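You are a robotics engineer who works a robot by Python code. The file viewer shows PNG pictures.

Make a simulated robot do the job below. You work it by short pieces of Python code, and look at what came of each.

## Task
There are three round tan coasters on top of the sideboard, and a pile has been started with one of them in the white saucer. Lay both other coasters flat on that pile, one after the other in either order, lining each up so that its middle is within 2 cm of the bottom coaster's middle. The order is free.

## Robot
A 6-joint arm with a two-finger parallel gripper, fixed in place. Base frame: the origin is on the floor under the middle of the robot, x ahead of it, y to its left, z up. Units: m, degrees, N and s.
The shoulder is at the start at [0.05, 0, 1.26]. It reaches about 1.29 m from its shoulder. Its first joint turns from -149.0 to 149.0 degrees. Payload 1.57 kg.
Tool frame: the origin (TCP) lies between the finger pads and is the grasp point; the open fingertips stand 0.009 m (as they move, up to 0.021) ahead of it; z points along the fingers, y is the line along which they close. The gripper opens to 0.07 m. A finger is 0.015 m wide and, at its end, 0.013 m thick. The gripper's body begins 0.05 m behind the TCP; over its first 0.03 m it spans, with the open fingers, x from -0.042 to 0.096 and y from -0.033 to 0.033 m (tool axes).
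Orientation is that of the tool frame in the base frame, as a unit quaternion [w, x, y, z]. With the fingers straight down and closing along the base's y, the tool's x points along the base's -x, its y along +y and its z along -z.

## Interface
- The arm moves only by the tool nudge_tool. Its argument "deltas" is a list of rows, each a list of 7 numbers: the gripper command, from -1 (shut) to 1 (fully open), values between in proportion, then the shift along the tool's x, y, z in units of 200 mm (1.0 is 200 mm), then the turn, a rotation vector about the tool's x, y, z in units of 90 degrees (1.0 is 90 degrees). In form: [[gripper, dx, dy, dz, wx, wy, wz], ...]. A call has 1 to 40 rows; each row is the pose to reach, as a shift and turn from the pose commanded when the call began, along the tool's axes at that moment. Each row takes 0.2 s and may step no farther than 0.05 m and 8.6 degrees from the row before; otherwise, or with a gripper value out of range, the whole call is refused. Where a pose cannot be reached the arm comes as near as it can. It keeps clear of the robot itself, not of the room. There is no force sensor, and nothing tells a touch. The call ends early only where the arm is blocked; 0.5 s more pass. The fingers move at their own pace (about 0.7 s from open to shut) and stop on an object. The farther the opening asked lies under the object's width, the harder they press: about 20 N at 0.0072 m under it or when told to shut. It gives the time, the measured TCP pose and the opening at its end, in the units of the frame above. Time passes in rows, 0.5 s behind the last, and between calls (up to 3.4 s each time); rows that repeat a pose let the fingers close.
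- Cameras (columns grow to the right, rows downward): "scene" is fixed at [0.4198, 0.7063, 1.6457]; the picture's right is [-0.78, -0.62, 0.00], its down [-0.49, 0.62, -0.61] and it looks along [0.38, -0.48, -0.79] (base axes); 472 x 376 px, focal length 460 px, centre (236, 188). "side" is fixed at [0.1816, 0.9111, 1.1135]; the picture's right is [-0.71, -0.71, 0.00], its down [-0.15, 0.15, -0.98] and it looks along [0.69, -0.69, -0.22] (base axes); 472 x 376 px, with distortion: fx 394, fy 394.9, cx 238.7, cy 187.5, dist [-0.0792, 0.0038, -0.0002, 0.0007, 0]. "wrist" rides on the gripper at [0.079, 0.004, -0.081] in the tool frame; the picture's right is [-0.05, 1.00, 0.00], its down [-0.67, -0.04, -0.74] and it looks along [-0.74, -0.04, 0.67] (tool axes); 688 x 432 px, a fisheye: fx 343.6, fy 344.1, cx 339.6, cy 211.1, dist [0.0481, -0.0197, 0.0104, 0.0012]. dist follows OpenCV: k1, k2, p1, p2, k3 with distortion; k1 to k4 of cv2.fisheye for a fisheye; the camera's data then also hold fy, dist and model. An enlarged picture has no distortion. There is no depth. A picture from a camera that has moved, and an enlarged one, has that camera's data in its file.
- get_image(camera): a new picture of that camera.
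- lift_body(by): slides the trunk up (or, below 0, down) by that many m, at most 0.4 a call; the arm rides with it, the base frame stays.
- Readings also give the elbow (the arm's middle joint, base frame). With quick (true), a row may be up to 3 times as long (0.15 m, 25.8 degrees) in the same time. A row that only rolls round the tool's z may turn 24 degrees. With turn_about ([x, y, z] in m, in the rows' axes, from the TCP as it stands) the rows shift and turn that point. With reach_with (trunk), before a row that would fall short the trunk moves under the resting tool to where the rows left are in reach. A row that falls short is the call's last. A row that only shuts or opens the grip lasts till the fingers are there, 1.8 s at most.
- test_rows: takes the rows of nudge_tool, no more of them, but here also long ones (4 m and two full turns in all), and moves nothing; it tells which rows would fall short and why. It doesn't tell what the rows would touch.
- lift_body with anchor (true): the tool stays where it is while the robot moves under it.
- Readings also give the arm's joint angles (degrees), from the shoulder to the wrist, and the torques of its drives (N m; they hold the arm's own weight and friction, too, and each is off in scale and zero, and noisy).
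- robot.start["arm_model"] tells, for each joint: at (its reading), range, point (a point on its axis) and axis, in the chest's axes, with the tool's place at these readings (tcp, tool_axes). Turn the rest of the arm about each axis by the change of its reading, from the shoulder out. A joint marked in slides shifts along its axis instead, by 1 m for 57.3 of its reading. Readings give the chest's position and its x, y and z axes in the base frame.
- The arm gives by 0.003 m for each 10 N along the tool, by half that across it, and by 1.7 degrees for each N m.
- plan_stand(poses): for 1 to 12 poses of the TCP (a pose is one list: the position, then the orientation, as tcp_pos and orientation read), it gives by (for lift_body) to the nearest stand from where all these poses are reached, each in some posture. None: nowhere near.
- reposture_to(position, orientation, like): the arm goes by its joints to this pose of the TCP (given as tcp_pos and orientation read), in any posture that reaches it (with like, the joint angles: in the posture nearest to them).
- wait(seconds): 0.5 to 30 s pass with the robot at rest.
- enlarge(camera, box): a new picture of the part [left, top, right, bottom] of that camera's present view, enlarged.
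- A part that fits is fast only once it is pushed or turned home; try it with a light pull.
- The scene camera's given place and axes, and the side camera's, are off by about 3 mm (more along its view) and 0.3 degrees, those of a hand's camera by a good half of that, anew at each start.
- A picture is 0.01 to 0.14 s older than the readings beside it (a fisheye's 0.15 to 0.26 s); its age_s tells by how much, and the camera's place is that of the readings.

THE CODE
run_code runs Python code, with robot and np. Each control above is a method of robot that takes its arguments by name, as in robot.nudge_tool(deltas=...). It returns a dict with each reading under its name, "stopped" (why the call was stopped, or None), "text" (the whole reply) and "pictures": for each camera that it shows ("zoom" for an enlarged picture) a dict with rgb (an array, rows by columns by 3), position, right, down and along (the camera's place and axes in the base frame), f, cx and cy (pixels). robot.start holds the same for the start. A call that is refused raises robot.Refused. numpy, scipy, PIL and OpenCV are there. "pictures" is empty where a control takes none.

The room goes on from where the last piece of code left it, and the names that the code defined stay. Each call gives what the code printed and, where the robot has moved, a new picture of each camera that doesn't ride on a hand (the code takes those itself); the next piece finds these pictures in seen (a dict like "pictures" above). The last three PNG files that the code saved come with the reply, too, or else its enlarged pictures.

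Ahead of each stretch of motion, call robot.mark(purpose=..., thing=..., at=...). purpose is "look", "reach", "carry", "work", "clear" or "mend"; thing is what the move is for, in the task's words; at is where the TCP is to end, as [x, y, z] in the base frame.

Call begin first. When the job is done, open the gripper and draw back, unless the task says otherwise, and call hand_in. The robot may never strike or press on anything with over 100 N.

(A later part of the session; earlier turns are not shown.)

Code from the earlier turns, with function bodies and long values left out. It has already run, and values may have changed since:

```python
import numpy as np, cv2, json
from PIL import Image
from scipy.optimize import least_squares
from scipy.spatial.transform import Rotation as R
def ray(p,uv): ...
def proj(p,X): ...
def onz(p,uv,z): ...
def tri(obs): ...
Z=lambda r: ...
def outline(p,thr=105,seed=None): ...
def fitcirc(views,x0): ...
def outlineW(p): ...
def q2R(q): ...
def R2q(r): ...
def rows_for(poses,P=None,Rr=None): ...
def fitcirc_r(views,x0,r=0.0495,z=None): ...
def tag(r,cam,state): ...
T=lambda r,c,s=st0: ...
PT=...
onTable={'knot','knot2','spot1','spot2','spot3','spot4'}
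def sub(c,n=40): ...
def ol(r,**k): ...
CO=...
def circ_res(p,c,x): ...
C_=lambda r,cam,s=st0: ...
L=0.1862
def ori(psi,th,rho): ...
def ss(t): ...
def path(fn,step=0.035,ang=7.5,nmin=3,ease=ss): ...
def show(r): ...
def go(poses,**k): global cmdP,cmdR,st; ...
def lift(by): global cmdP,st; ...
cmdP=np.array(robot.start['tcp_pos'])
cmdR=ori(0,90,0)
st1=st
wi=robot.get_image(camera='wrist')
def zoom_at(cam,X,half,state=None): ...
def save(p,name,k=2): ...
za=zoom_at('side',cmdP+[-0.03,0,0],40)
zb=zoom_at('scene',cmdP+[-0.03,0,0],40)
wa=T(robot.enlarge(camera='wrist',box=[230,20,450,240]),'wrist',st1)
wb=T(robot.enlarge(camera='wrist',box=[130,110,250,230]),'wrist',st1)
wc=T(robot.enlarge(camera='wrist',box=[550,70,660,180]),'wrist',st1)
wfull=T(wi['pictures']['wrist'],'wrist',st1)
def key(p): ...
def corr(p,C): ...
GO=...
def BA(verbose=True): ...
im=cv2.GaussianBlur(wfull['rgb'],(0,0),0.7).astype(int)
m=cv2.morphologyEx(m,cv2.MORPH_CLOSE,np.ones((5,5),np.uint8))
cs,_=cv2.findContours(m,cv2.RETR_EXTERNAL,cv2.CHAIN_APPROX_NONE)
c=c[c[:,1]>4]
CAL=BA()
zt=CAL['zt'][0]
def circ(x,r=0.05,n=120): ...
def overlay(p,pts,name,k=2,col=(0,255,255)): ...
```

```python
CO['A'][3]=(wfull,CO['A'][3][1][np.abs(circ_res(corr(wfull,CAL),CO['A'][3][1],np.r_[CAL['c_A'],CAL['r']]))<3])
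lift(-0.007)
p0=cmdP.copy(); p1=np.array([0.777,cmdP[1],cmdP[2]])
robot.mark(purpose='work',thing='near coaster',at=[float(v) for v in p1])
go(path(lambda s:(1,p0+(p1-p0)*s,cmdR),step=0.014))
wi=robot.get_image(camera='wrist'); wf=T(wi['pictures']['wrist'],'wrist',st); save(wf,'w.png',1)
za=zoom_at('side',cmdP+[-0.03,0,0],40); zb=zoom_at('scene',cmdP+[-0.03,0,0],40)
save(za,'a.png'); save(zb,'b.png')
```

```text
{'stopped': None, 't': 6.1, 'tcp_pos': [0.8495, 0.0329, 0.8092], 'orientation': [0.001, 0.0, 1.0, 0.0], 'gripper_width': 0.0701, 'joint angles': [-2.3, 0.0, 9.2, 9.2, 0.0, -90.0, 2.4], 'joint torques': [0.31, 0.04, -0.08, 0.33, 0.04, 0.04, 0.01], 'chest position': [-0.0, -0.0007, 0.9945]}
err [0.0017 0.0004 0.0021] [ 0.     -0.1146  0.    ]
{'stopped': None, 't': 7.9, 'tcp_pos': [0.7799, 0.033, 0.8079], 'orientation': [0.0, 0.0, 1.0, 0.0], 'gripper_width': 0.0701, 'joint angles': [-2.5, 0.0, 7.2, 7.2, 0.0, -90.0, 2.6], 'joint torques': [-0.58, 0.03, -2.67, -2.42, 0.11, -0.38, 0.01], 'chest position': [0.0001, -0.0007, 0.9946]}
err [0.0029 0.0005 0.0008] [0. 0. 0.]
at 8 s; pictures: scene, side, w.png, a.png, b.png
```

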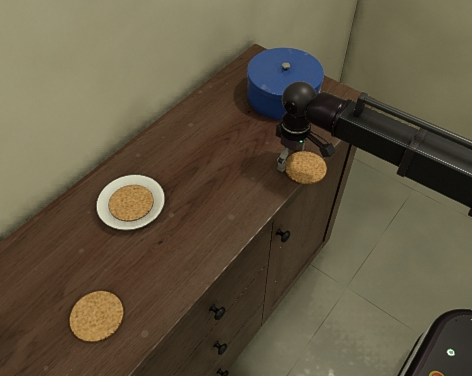

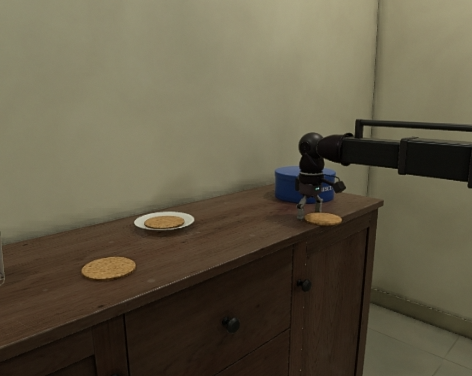

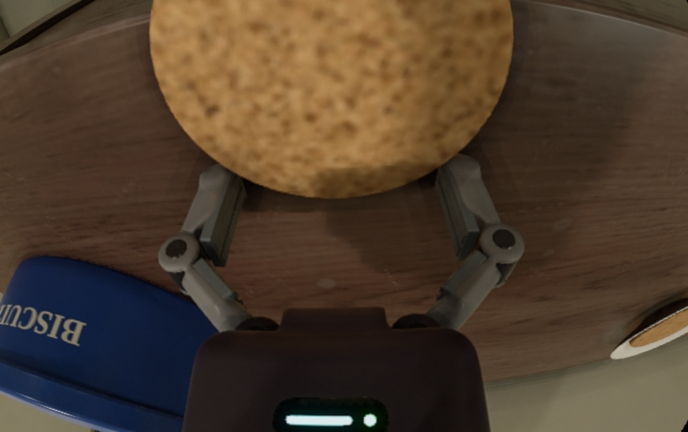

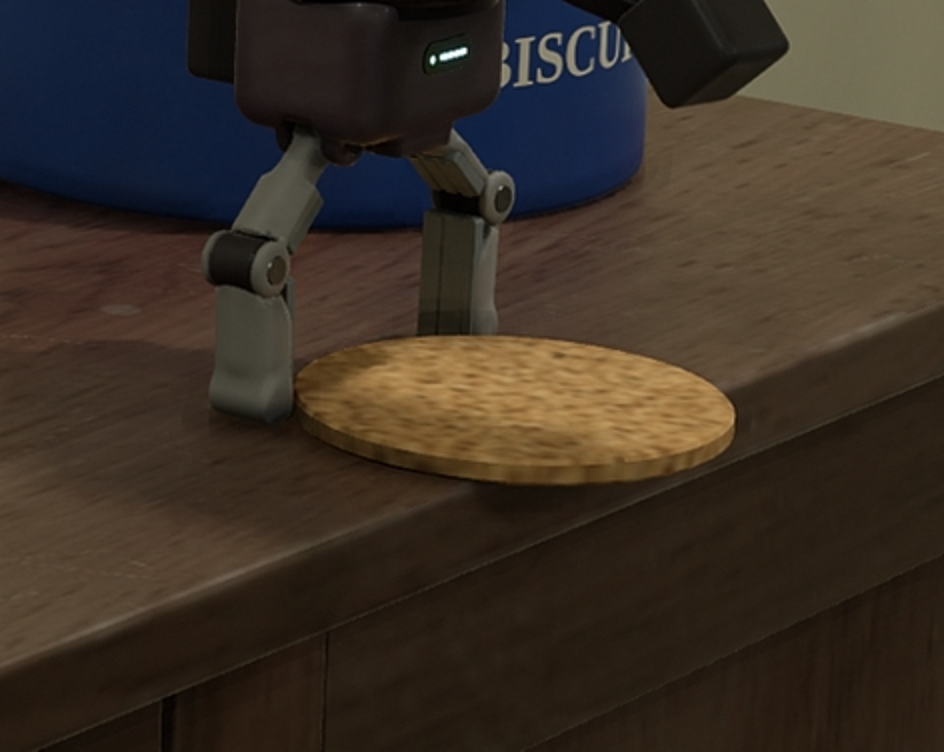

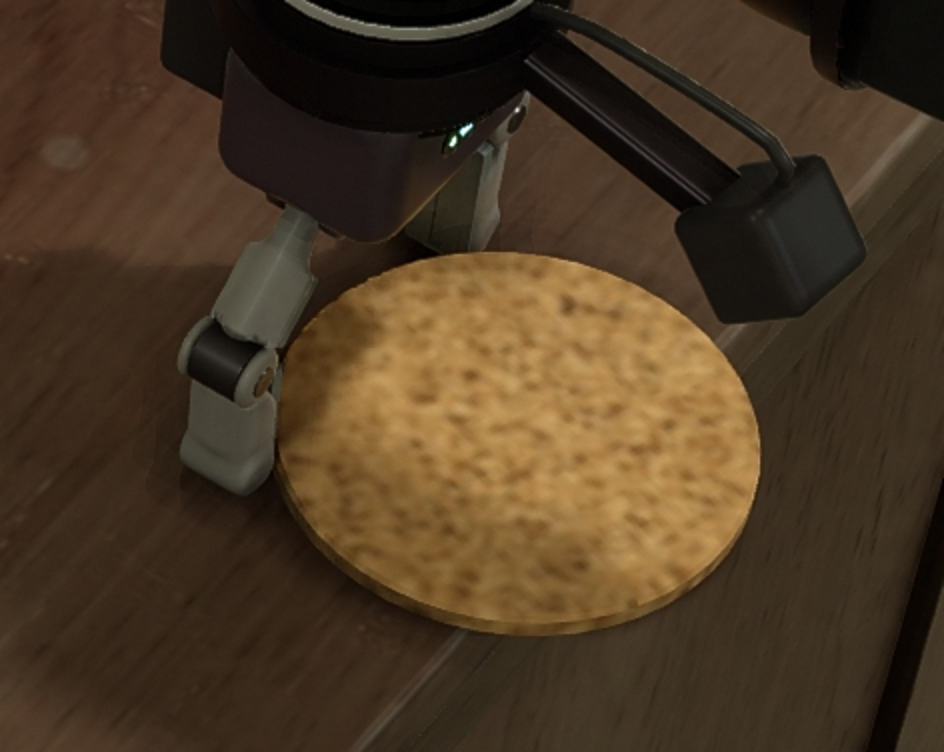

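```python
st2=st
GO+= [(za,(138,135.5),'pin+',0.7),(za,(251,98),'pin-',0.7),(zb,(131.5,190),'pin+',0.7),(zb,(258,59.5),'pin-',0.7)]
def olp(p,**k): return sub(outline(p,**k))+0.5
CO['A2']=[(za,olp(za,thr=105)),(zb,olp(zb,thr=100))]
for i,(p,c) in enumerate(CO['A2']):
    x,_=fitcirc_r([(corr(p,CAL),c)],[0.737,0.033],r=0.0498,z=zt+0.0052); rr=circ_res(corr(p,CAL),c,np.r_[x,zt+0.0052,0.0498]); print(x,rr.round(1))
    CO['A2'][i]=(p,c[np.abs(rr)<2.5])
CAL=BA(); zt=CAL['zt'][0]
overlay(za,np.r_[circ(CAL['c_A2'],CAL['r'][0]),[[0.719,y,zt-0.001] for y in np.arange(-0.2,0.3,0.005)]],'a.png')
overlay(zb,np.r_[circ(CAL['c_A2'],CAL['r'][0]),[[0.719,y,zt-0.001] for y in np.arange(-0.2,0.3,0.005)]],'b.png')
```

```text
[0.7359 0.0287] [-0.7 -0.4 -0.5 -0.3  3.1 11.3 15.   6.3  1.1 -0.2 10.7  2.3 -0.6 -1.1 -0.5  0.5 -0.8 -1.5 -0.6 -0.1  1.  -0.4 -0.   0.6  0.6 -3.7 -2.5  5.9  5.5
  1.8  0.8  0.3  1.1  0.5  0.3 -0.3 -0.3 -0.7 -0.5 -0.7]
[0.7359 0.031 ] [-1.5 -1.5 -1.6 -1.7 -1.8 16.6 24.1 20.7 21.3  9.4  2.9  3.1 -2.4  0.2 -0.6 -0.9 -0.4 -0.4 -4.8 -1.3 -0.5 -1.7 -1.4 -1.7  0.4  0.9  1.7  2.5  2.9
  2.8  2.6  1.1  0.5  0.1 -0.1 -0.5 -1.1 -0.9 -1.3 -1.5]
scene [ 0.0024 -0.0023  0.0013 -0.0007  0.0012 -0.0003] +- [0.0019 0.0022 0.002  0.0016 0.0018 0.0018]
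side [ 0.0005 -0.0007 -0.0005  0.0012  0.0021  0.0002] +- [0.0021 0.0022 0.0017 0.001  0.0017 0.0018]
wrist [ 0.0015  0.0006  0.0002  0.0007 -0.001  -0.0003] +- [0.0005 0.0003 0.0007 0.0016 0.0021 0.0019]
zt [0.7973] +- [0.0011]
th [0.0054] +- [0.0003]
r [0.0498] +- [0.0001]
pin [ 0.0084  0.0461 -0.0279] +- [0.0003 0.0002 0.0007]
ctip [0.0075 0.0356 0.009 ] +- [0.0002 0.0003 0.0006]
st_0.6722_-0.0600_1.0729 [-0.      0.0001  0.0007 -0.0002 -0.001   0.0003] +- [0.0007 0.0008 0.0008 0.0014 0.0018 0.0015]
st_0.7799_0.0330_0.8079 [ 0.     -0.0007  0.0001 -0.0001  0.      0.0001] +- [0.0007 0.0008 0.0008 0.0017 0.0017 0.0017]
st_0.8489_0.0318_0.8160 [-0.0003  0.0011 -0.0012  0.0002  0.0005 -0.0003] +- [0.0007 0.0008 0.0009 0.0016 0.0018 0.0016]
p_corner [ 0.7193 -0.3003  0.795 ] +- [0.0011 0.0018 0.0018]
p_knot [ 0.8662 -0.0414  0.7973] +- [0.001  0.001  0.0011]
p_knot2 [0.8664 0.3995 0.7973] +- [0.0012 0.0012 0.0011]
p_spot1 [0.859  0.021  0.7973] +- [0.0009 0.0009 0.0011]
p_spot2 [0.8174 0.1366 0.7973] +- [0.0009 0.0009 0.0011]
p_spot3 [0.897  0.3337 0.7973] +- [0.0011 0.0011 0.0011]
p_spot4 [0.7511 0.5623 0.7973] +- [0.0014 0.0015 0.0011]
c_A [0.7926 0.0326 0.8026] +- [0.0008 0.0008 0.0011]
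c_S [0.9828 0.3711 0.8146] +- [0.0012 0.0011 0.0012]
c_B [0.8465 0.5947 0.8028] +- [0.0013 0.0014 0.0011]
c_A2 [0.7362 0.0319 0.8029] +- [0.0008 0.0009 0.0011]
{'prscene': 0.5, 'prside': 0.23, 'prw': 0.4, 'st_0.6722_-0.0600_1.0729': 0.39, 'st_0.7799_0.0330_0.8079': 0.28, 'st_0.8489_0.0318_0.8160': 0.69, 'prt': 0.93, 'th': 0.84, 'corner': 0.05, 'knot': 0.39, 'knotz': 0.0, 'knot2': 0.59, 'knot2z': 0.02, 'spot1': 0.17, 'spot1z': 0.04, 'spot2': 0.39, 'spot2z': 0.17, 'spot3': 0.11, 'spot3z': 0.01, 'spot4': 0.2, 'spot4z': 0.06, 'g': 0.95, 'A0': 0.19, 'A1': 0.31, 'A2': 0.54, 'A3': 0.32, 'Az': 0.49, 'S0': 0.22, 'S1': 0.2, 'S2': 0.25, 'B0': 0.13, 'B1': 0.32, 'Bz': 0.13, 'A20': 0.46, 'A21': 0.41, 'A2z': 0.7}
st_0.6722_-0.0600_1.0729 tip gap if vertical 0.26731965080509434 +- 0.0008756343824728237
st_0.7799_0.0330_0.8079 tip gap if vertical 0.0016974221440227977 +- 0.0007457460026070665
st_0.8489_0.0318_0.8160 tip gap if vertical 0.008450267692528657 +- 0.0005509503574901106
at 8 s; pictures: a.png, b.png
```

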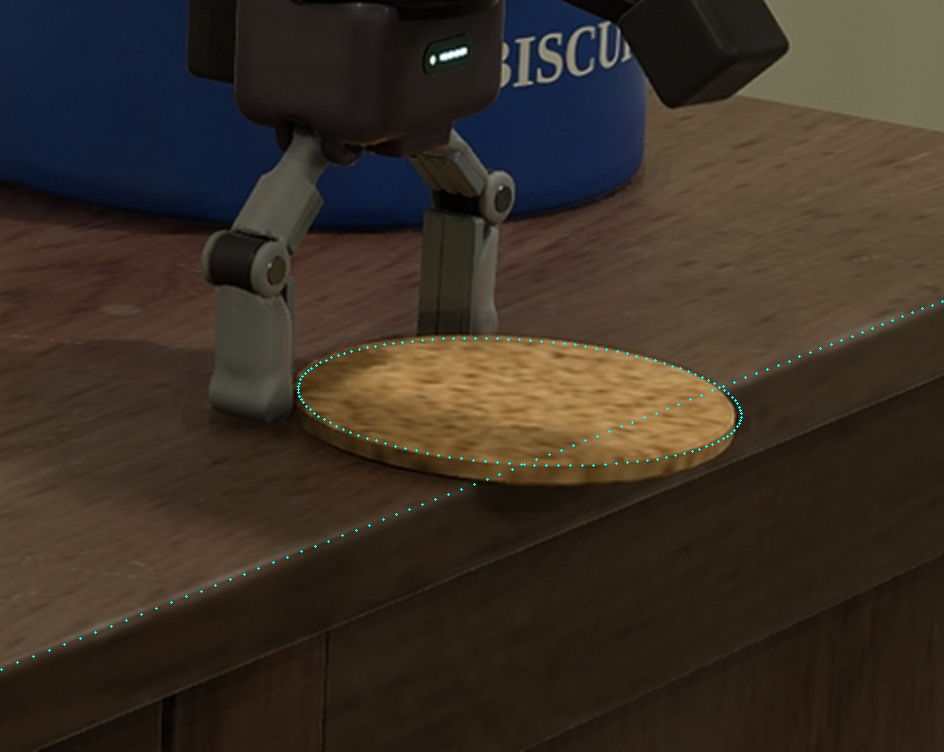

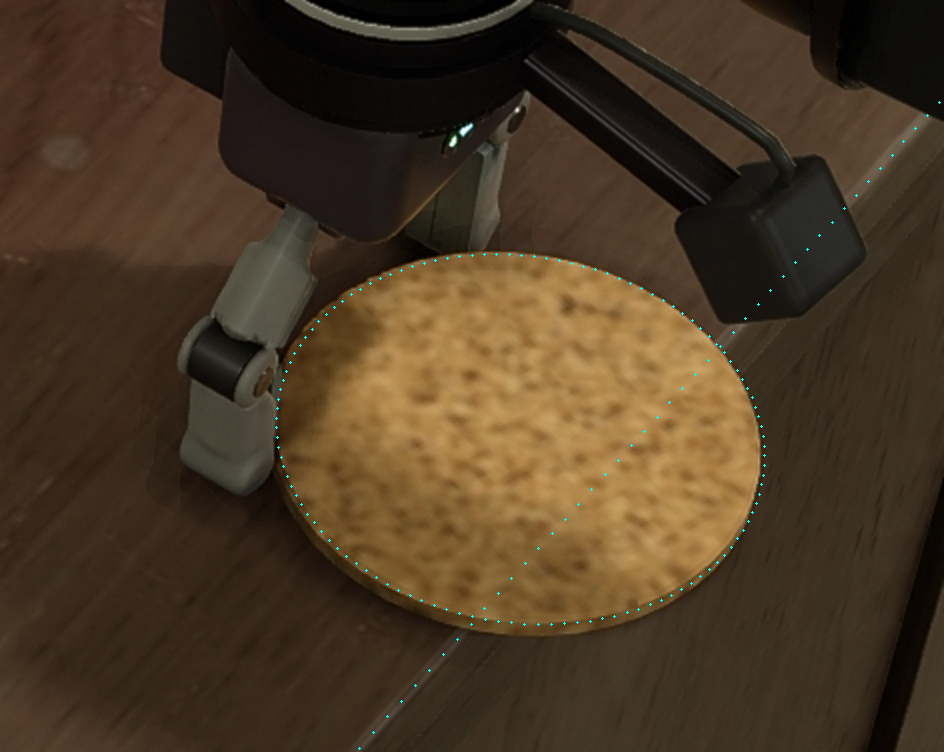

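```python
OFF=np.array([0.0013,0.0,0.0010])   # measured minus commanded
def hand_pts(g):
    w=0.035*(g+1)/2; ext=0.009+0.012*(1-(w/0.035)**2)
    pts=[[x,s*y,z] for x in(-0.0075,0.0075) for s in(-1,1) for y in(w,w+0.013) for z in(ext,ext-0.03)]
    pts+=[[x,s*(w+0.018),ext-0.037] for x in(-0.009,0.009) for s in(-1,1)]
    pts+=[[x,y,z] for x in(-0.042,0.03) for y in(-0.033,0.033) for z in(-0.05,-0.08)]
    pts+=[[x,y,z] for x in(0.06,0.105) for y in(-0.015,0.022) for z in(-0.065,-0.11)]
    pts+=[[0.045*np.cos(a),0.045*np.sin(a),z] for a in np.arange(0,6.28,0.785) for z in(-0.10,-0.186)]
    return np.array(pts)
def wr(p,r):
    w=p-L*r.apply([0,0,1]); return np.hypot(w[0]-0.05,w[1]),np.degrees(np.arctan2(w[1],w[0]-0.05))
def report(ps,c=None):
    for g,p,r in ps:
        X=p+OFF+r.apply(hand_pts(g)); on=X[:,0]>0.717
        s='p %s g %.2f wrist r %.3f az %.0f  low over top %.4f'%(p,g,*wr(p,r),(X[on,2].min()-zt) if on.any() else 9)
        if c is not None:
            d=np.hypot(np.maximum(np.linalg.norm(X[:,:2]-c[:2],axis=1)-0.05,0),np.maximum(np.abs(X[:,2]-c[2]+0.0026)-0.0026,0)); s+=' coaster %.4f'%d.min()
        print(s)
def seg(s,a,b): return ss((s-a)/(b-a))
def swing(pA,H,psiA,pre,psi):
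    def f(s):
        th=90*(1-s); k=seg(s,0.12,1.0); m=seg(s,0.18,1.0)
        xy=pA[:2]+(pre[:2]-pA[:2])*m+np.array([np.cos(np.radians(psiA)),np.sin(np.radians(psiA))])*0.004*seg(s,0,0.12)*(1-m)
        return (1,np.r_[xy,H-L*np.sin(np.radians(th))],ori(psiA+(psi-psiA)*k,th,-90*k))
    return f
cA2=CAL['c_A2']+[0.0004,0,0]; psi=-30
u=np.array([np.cos(np.radians(psi)),np.sin(np.radians(psi)),0]); v=np.array([-u[1],u[0],0])
grA=cA2-OFF-0.054*u-0.004*v; grA[2]=zt-OFF[2]+0.0026+0.001
preA=grA+[-0.013,0.013,0]
H=cmdP[2]+L
def trap(t,a=0.2):
    vm=1/(1-a)
    return vm*t*t/(2*a) if t<a else (1-vm*(1-t)**2/(2*a) if t>1-a else vm*(t-a/2))
ps=path(swing(cmdP.copy(),H,0,preA,psi),step=0.04,ang=8.3,ease=trap)
print(len(ps),grA,preA); report(ps,cA2)
print(robot.test_rows(deltas=rows_for(ps))['text'])
```

```text
24 [0.6865 0.0554 0.7999] [0.6735 0.0684 0.7999]
p [0.777  0.0325 0.8071] g 1.00 wrist r 0.726 az 3  low over top 0.0018 coaster 0.0000
p [0.7773 0.0325 0.8072] g 1.00 wrist r 0.722 az 3  low over top 0.0017 coaster 0.0000
p [0.7784 0.0325 0.8077] g 1.00 wrist r 0.715 az 3  low over top 0.0018 coaster 0.0000
p [0.7803 0.0325 0.8089] g 1.00 wrist r 0.706 az 3  low over top 0.0026 coaster 0.0018
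p [0.781  0.0325 0.8113] g 1.00 wrist r 0.692 az 3  low over top 0.0046 coaster 0.0030
p [0.781  0.0325 0.8152] g 1.00 wrist r 0.678 az 3  low over top 0.0077 coaster 0.0044
p [0.7794 0.033  0.8202] g 1.00 wrist r 0.662 az 3  low over top 0.0113 coaster 0.0067
p [0.7756 0.0343 0.8263] g 1.00 wrist r 0.644 az 3  low over top 0.0154 coaster 0.0107
p [0.7699 0.0362 0.8336] g 1.00 wrist r 0.626 az 4  low over top 0.0197 coaster 0.0155
p [0.7626 0.0386 0.842 ] g 1.00 wrist r 0.607 az 5  low over top 0.0243 coaster 0.0190
p [0.7541 0.0415 0.8514] g 1.00 wrist r 0.588 az 6  low over top 0.0292 coaster 0.0237
p [0.7447 0.0446 0.8617] g 1.00 wrist r 0.570 az 7  low over top 0.0348 coaster 0.0293
p [0.7347 0.0479 0.8729] g 1.00 wrist r 0.554 az 9  low over top 0.0413 coaster 0.0357
p [0.7245 0.0514 0.8849] g 1.00 wrist r 0.539 az 10  low over top 0.0565 coaster 0.0434
p [0.7144 0.0547 0.8976] g 1.00 wrist r 0.526 az 12  low over top 0.0741 coaster 0.0525
p [0.7047 0.058  0.911 ] g 1.00 wrist r 0.515 az 14  low over top 0.1369 coaster 0.0632
p [0.6957 0.061  0.9249] g 1.00 wrist r 0.506 az 15  low over top 0.1701 coaster 0.0756
p [0.6878 0.0636 0.9393] g 1.00 wrist r 0.499 az 17  low over top 9.0000 coaster 0.0892
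p [0.6814 0.0658 0.954 ] g 1.00 wrist r 0.495 az 18  low over top 9.0000 coaster 0.1039
p [0.6769 0.0673 0.968 ] g 1.00 wrist r 0.492 az 19  low over top 9.0000 coaster 0.1182
p [0.6746 0.068  0.9791] g 1.00 wrist r 0.490 az 19  low over top 9.0000 coaster 0.1295
p [0.6738 0.0683 0.987 ] g 1.00 wrist r 0.490 az 19  low over top 9.0000 coaster 0.1376
p [0.6736 0.0684 0.9917] g 1.00 wrist r 0.490 az 19  low over top 9.0000 coaster 0.1424
p [0.6735 0.0684 0.9933] g 1.00 wrist r 0.490 az 19  low over top 9.0000 coaster 0.1441
every row is in reach
at 8 s; pictures: scene, side
```

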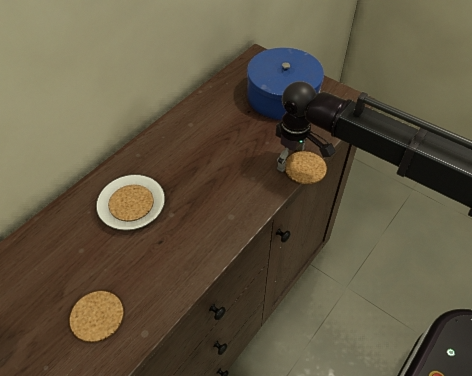

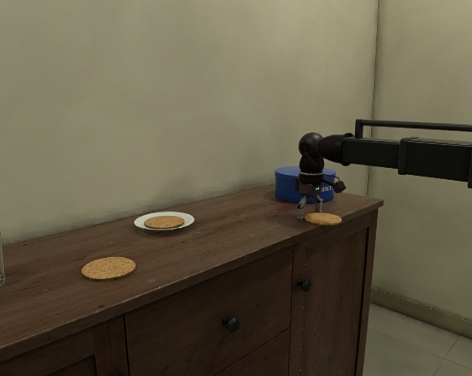

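```python
def swing(pA,H,psiA,pre,psi):
    def f(s):
        th=90*(1-s); k=seg(s,0.05,1.0); m=seg(s,0.12,1.0)
        xy=pA[:2]+(pre[:2]-pA[:2])*m+np.array([np.cos(np.radians(psiA)),np.sin(np.radians(psiA))])*0.012*(1-np.exp(-s/0.05))*(1-m)
        return (1,np.r_[xy,H-L*np.sin(np.radians(th))],ori(psiA+(psi-psiA)*k,th,-90*k))
    return f
ps=path(swing(cmdP.copy(),H,0,preA,psi),step=0.04,ang=8.3,ease=trap)
print(len(ps)); report(ps[:9],cA2)
robot.mark(purpose='reach',thing='near coaster',at=[float(x) for x in grA])
go(ps)
zb=zoom_at('scene',cA2,40)
print('coaster',fitcirc_r([(corr(zb,CAL),olp(zb,thr=100))],[0.737,0.033],r=0.0498,z=zt+0.0052))
save(zb,'b.png',1)
```

```text
23
p [0.7783 0.0325 0.8071] g 1.00 wrist r 0.727 az 3  low over top 0.0018 coaster 0.0000
p [0.7815 0.0325 0.8073] g 1.00 wrist r 0.725 az 3  low over top 0.0017 coaster 0.0020
p [0.7849 0.0325 0.8078] g 1.00 wrist r 0.720 az 3  low over top 0.0019 coaster 0.0049
p [0.7872 0.0325 0.8092] g 1.00 wrist r 0.710 az 3  low over top 0.0028 coaster 0.0075
p [0.7881 0.0326 0.8121] g 1.00 wrist r 0.696 az 3  low over top 0.0048 coaster 0.0084
p [0.786  0.0333 0.8163] g 1.00 wrist r 0.679 az 3  low over top 0.0076 coaster 0.0072
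p [0.7816 0.0348 0.8219] g 1.00 wrist r 0.660 az 3  low over top 0.0109 coaster 0.0072
p [0.7752 0.0368 0.8287] g 1.00 wrist r 0.640 az 4  low over top 0.0147 coaster 0.0109
p [0.7673 0.0392 0.8368] g 1.00 wrist r 0.620 az 5  low over top 0.0190 coaster 0.0142
{'stopped': None, 't': 12.8, 'tcp_pos': [0.6746, 0.0696, 0.9943], 'orientation': [0.353, -0.356, 0.613, -0.611], 'gripper_width': 0.0697, 'joint angles': [-19.2, 0.0, 0.3, 0.3, -89.7, -49.0, -0.2], 'joint torques': [0.03, 0.1, 0.0, 0.27, -0.85, 0.03, 0.03], 'chest position': [-0.0002, 0.0005, 0.9949]}
err [0.0011 0.0012 0.001 ] [0.0188 0.2915 0.163 ]
coaster (array([0.7363, 0.0322]), np.float64(0.7556930009387935))
at 13 s; pictures: scene, side, b.png
```

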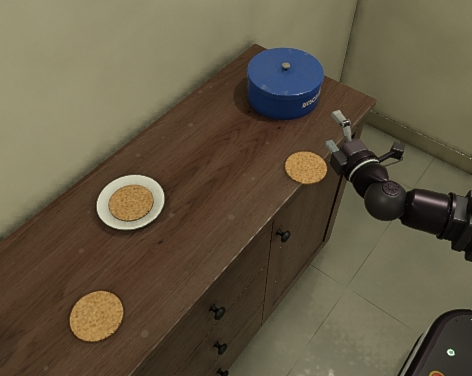

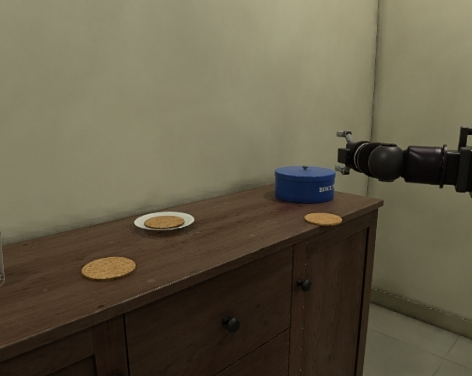

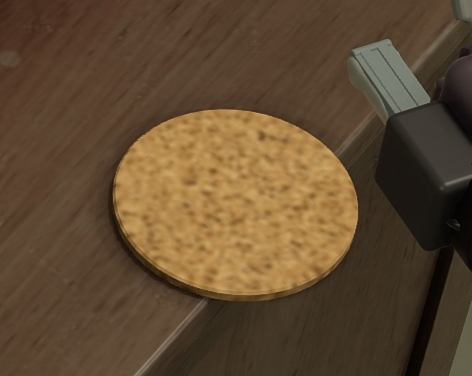

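```python
lift(grA[2]-cmdP[2])
wi=robot.get_image(camera='wrist'); wf=T(wi['pictures']['wrist'],'wrist',st)
za=zoom_at('side',cmdP+[0.02,-0.01,0],40); zb=zoom_at('scene',cmdP+[0.02,-0.01,0],40)
cc=np.r_[0.7363,0.0322,zt+0.0052]
tips=np.array(st['tcp_pos'])+q2R(st['orientation']).apply([[x,y,0.009] for x in(-0.0075,0.0075) for y in(-0.0356,0.0356)]+[[0,0,0],[0,0,0.021]])
overlay(wf,np.r_[circ(cc),circ(cc-[0,0,0.0052]),tips],'w.png'); overlay(za,tips,'a.png'); overlay(zb,tips,'b.png')
```

```text
{'stopped': None, 't': 15.3, 'tcp_pos': [0.6755, 0.0686, 0.7998], 'orientation': [-0.356, 0.354, -0.61, 0.613], 'gripper_width': 0.0697, 'joint angles': [-19.2, 0.0, 0.3, 0.3, -90.3, -49.0, 0.3], 'joint torques': [-0.05, 0.07, -0.3, 0.0, -0.81, 0.03, -0.01], 'chest position': [0.0001, 0.0015, 0.7991]}
err [ 0.002   0.0002 -0.0001] [-0.1295 -0.2619  0.2737]
at 15 s; pictures: scene, side, w.png, a.png, b.png
```

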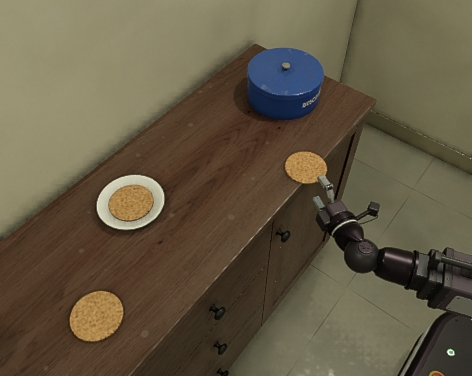

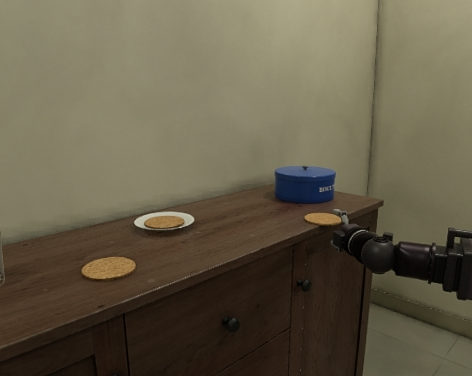

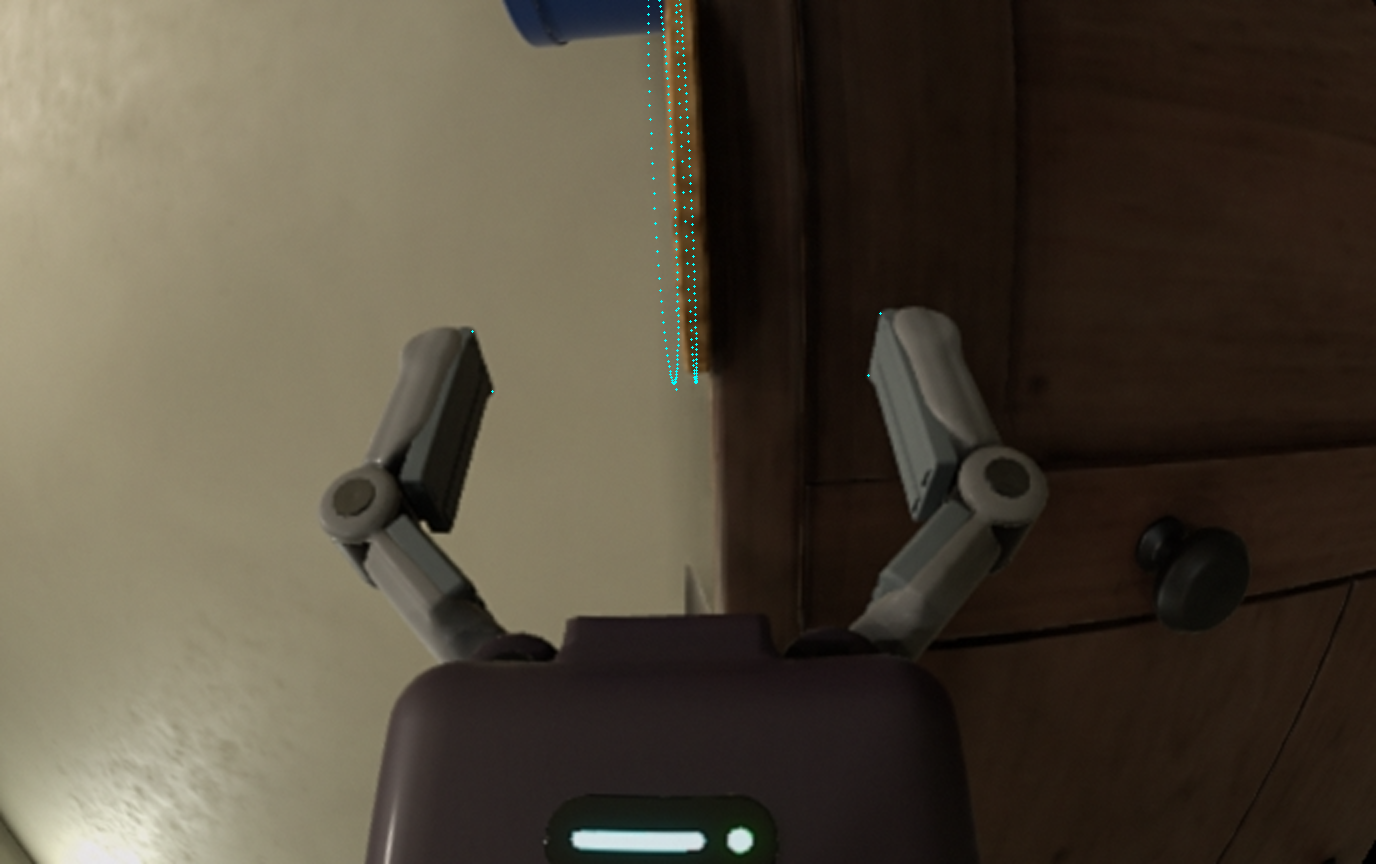

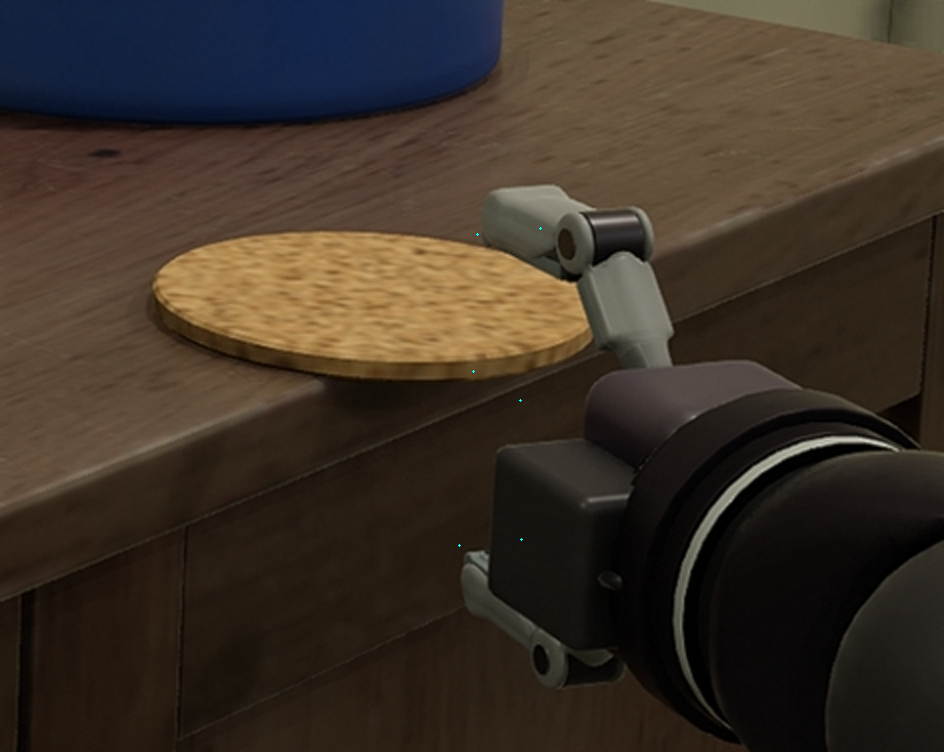

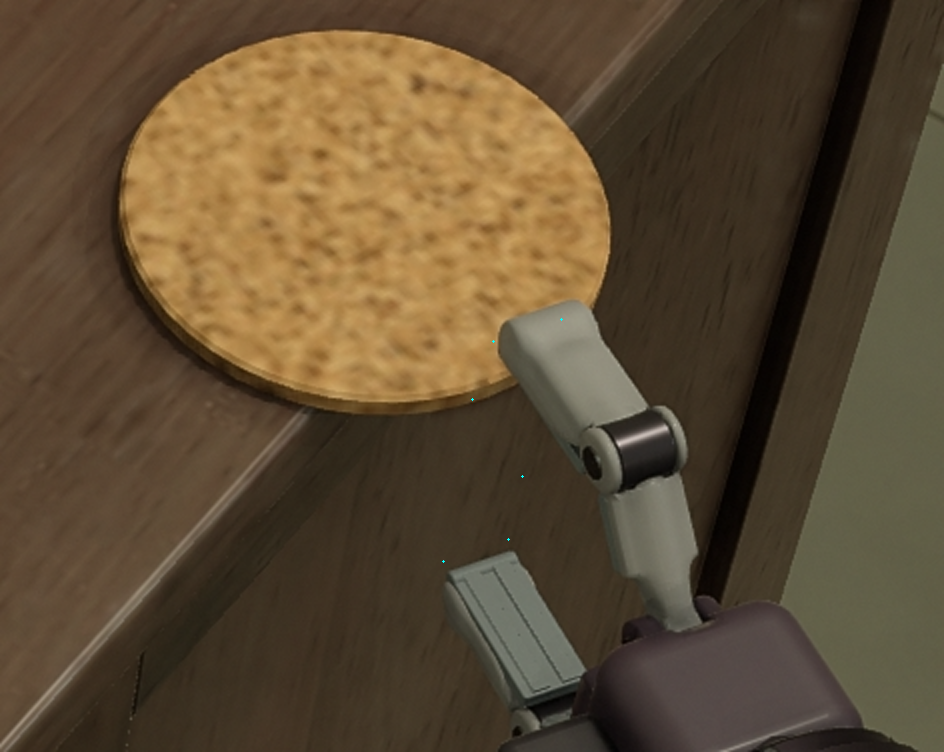

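```python
wi=robot.get_image(camera='wrist'); print(wi['text'],wi['pictures']['wrist']['position'],wi['pictures']['wrist']['age_s'], wf['position'],wf['age_s'])
wz=T(robot.enlarge(camera='wrist',box=[230,20,450,240]),'wrist',st)
overlay(wz,np.r_[circ(cc),circ(cc-[0,0,0.0052]),tips],'w.png')
za=zoom_at('side',cmdP+[0.02,-0.01,0],40); zb=zoom_at('scene',cmdP+[0.02,-0.01,0],40)
pins=np.array(st['tcp_pos'])+q2R(st['orientation']).apply([[-0.0084,y,-0.0279] for y in(-0.0461,0.0461)])
overlay(za,np.r_[tips,pins,circ(cc)],'a.png'); overlay(zb,np.r_[tips,pins,circ(cc)],'b.png')
```

```text
taken [0.5649 0.0391 0.7952] 0.219 [0.5649 0.0391 0.7952] 0.219
at 15 s; pictures: w.png, a.png, b.png
```

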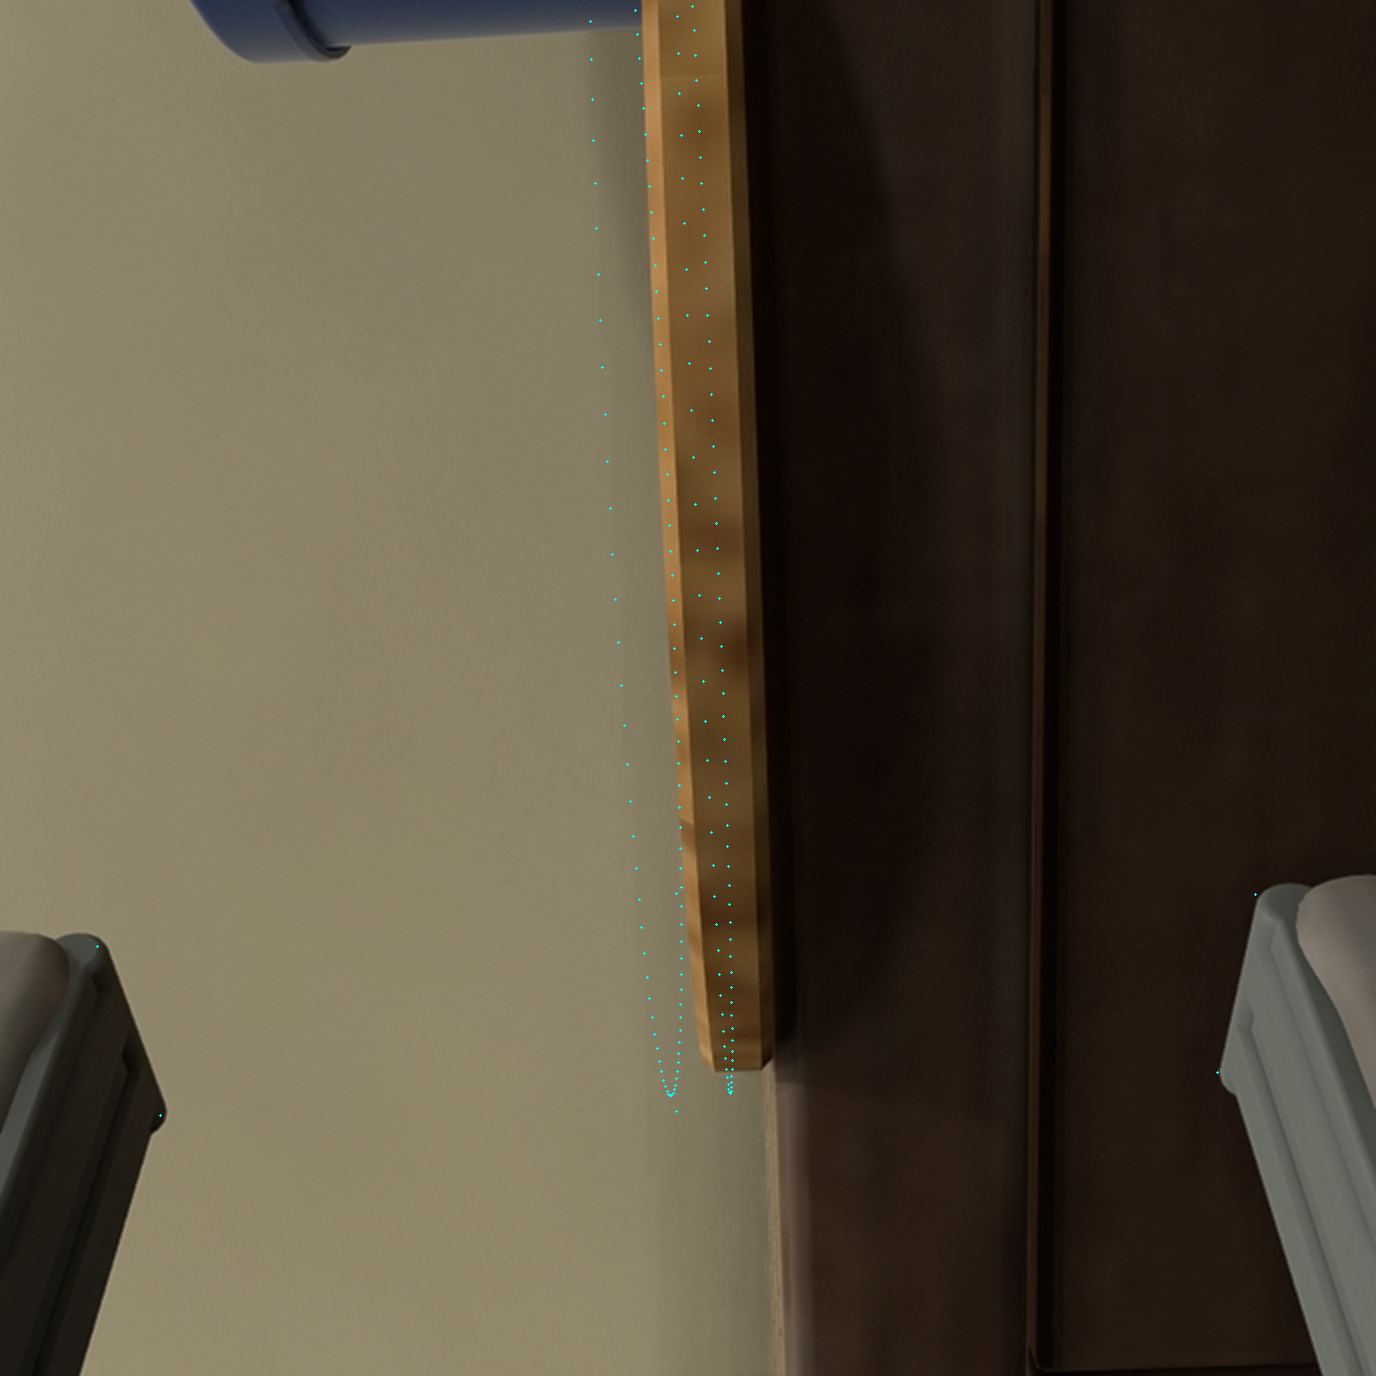

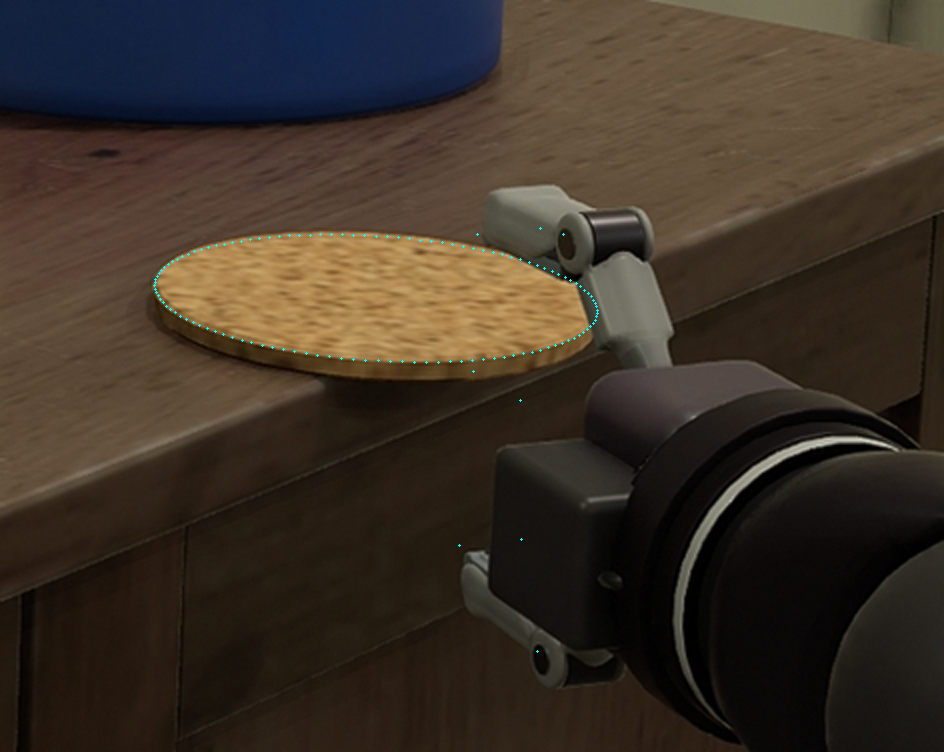

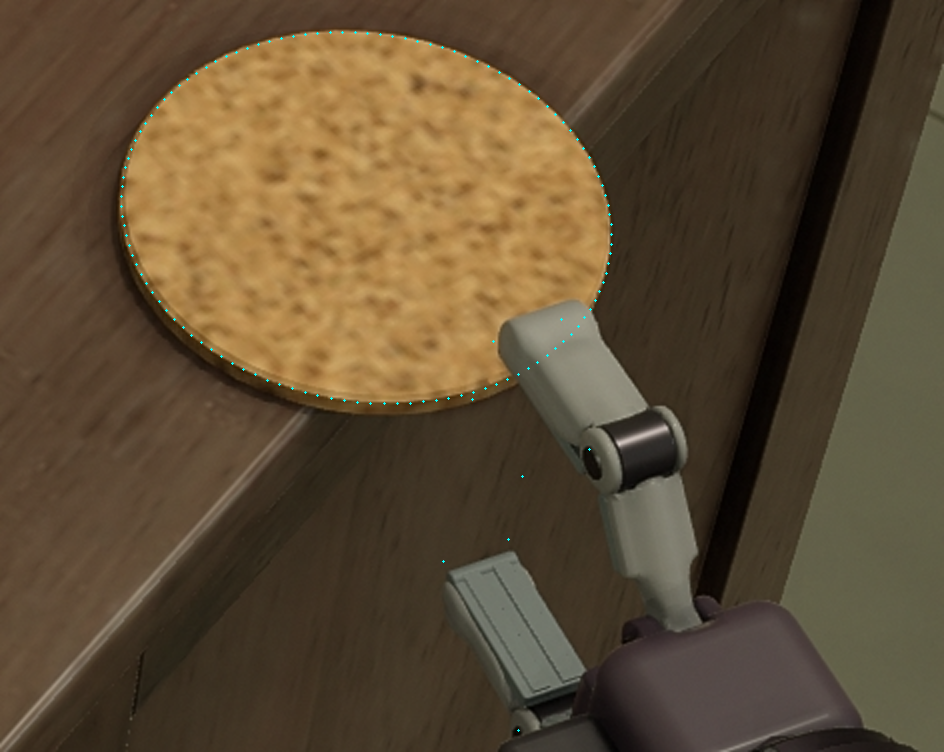

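```python
a_,b_=corr(za,CAL),corr(zb,CAL)
pu,e=tri([(a_,(566/2,244/2)),(b_,(592/2,462/2))]); print(pu,e,pins[0])
pl,e=tri([(a_,(541/2,660/2)),(b_,(520/2,735/2))]); print(pl,e,pins[1])
print((pu+pl)/2-pins.mean(0))
w=corr(wz,CAL)
for name,uv in (('top',(668/2,700/2)),('bot',(763/2,700/2)),('top',(643/2,50/2)),('bot',(743/2,50/2)),('topend',(702/2,1055/2)),('botend',(774/2,1055/2))):
    d=ray(w,uv)[0]; o=w['position']; dd=d[:2]; oc=o[:2]-cc[:2]
    A_=dd@dd;B_=2*dd@oc;C2=oc@oc-0.049**2; disc=max(B_*B_-4*A_*C2,0); t=(-B_-np.sqrt(disc))/(2*A_); print(name,o+t*d)
z1=robot.enlarge(camera='side',box=[322,198,372,238]); Image.fromarray(Z(z1)['rgb']).resize((944,752),Image.BICUBIC).save('a.png')
```

```text
[0.6537 0.0909 0.8442] [np.float64(3.508357696803078e-06), np.float64(3.508357696778727e-06)] [0.6552 0.0898 0.8458]
[0.655  0.089  0.7516] [np.float64(8.918757847868651e-05), np.float64(8.918757847850658e-05)] [0.6556 0.0896 0.7536]
[-0.0011  0.0003 -0.0018]
top [0.689  0.0451 0.7996]
bot [0.6891 0.0454 0.7936]
top [0.694  0.0075 0.7994]
bot [0.6938 0.0079 0.7934]
topend [0.7104 0.0738 0.7992]
botend [0.7111 0.0742 0.7934]
at 15 s; pictures: a.png
```

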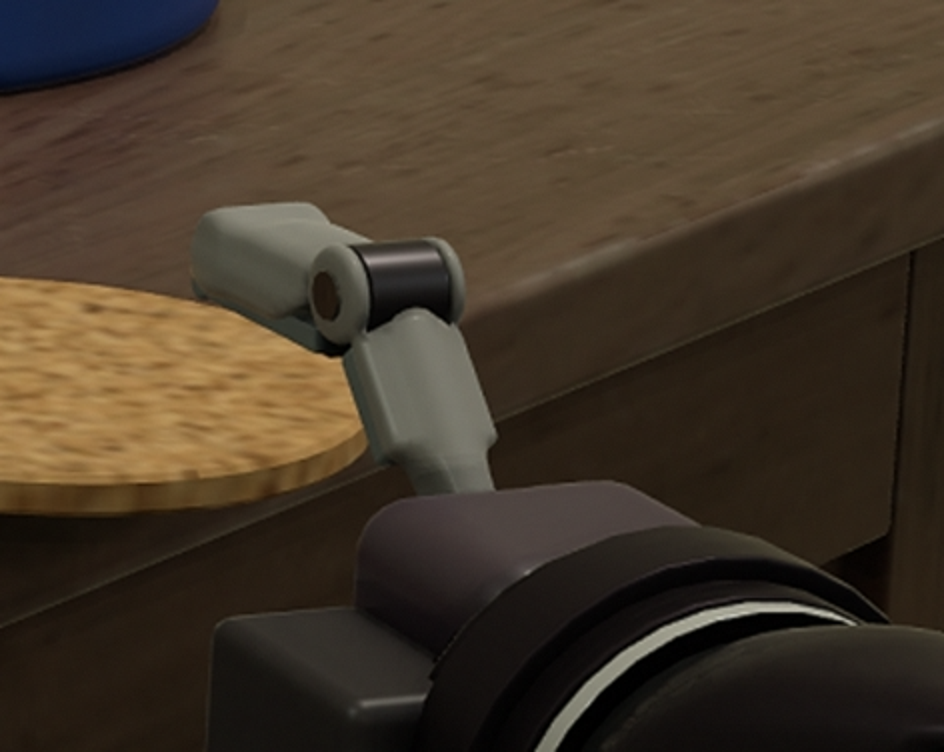

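```python
st=robot.wait(seconds=0.6); show(st)
def edge_on(wz,cc,rows=(100,350)):
    im=cv2.GaussianBlur(wz['rgb'],(0,0),0.8).astype(float); w=corr(wz,CAL); out=[]
    for row in rows:
        line=im[row-2:row+3].mean(0); m=(line[:,0]-line[:,2]>28)&((line[:,0]-line[:,2])/line[:,0]>0.45)
        idx=np.where(m[200:500])[0]+200
        zs=[]
        for uu in (idx.min(),idx.max()+1):
            d=ray(w,(uu,row))[0]; o=w['position']; dd=d[:2]; oc=o[:2]-cc[:2]
            A_=dd@dd;B_=2*dd@oc;C2=oc@oc-0.049**2; disc=max(B_*B_-4*A_*C2,0); t=(-B_-np.sqrt(disc))/(2*A_); zs.append((o+t*d)[2])
        out.append((idx.min(),idx.max(),np.array(zs)-w['tp'][2]))
    return out
wz=T(robot.enlarge(camera='wrist',box=[230,20,450,240]),'wrist',st)
print(edge_on(wz,cc))
tips=np.array(st['tcp_pos'])+q2R(st['orientation']).apply([[x,y,0.009] for x in(-0.0075,0.0075) for y in(-0.0356,0.0356)]+[[0,0,0],[0,0,0.021]])
pins=np.array(st['tcp_pos'])+q2R(st['orientation']).apply([[-0.0084,y,-0.0279] for y in(-0.0461,0.0461)])
overlay(wz,np.r_[circ(cc),circ(cc-[0,0,0.006]),tips],'w.png',1)
za=zoom_at('side',cmdP+[0.02,-0.01,0],40); zb=zoom_at('scene',cmdP+[0.02,-0.01,0],40)
overlay(za,np.r_[tips,pins,circ(cc)],'a.png'); overlay(zb,np.r_[tips,pins,circ(cc)],'b.png')
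```

```text
{'stopped': None, 't': 15.9, 'tcp_pos': [0.6745, 0.0692, 0.8004], 'orientation': [-0.356, 0.354, -0.61, 0.613], 'gripper_width': 0.0697, 'joint angles': [-19.2, 0.0, 0.3, 0.3, -90.2, -49.0, 0.2], 'joint torques': [0.07, 0.06, -0.19, 0.15, -0.76, 0.01, -0.02], 'chest position': [0.0001, -0.0001, 0.7999]}
err [0.001  0.0008 0.0005] [-0.1295 -0.2619  0.2737]
[(np.int64(284), np.int64(494), array([ 0.0051, -0.0203])), (np.int64(298), np.int64(490), array([ 0.005 , -0.0199]))]
at 16 s; pictures: scene, side, w.png, a.png, b.png
```

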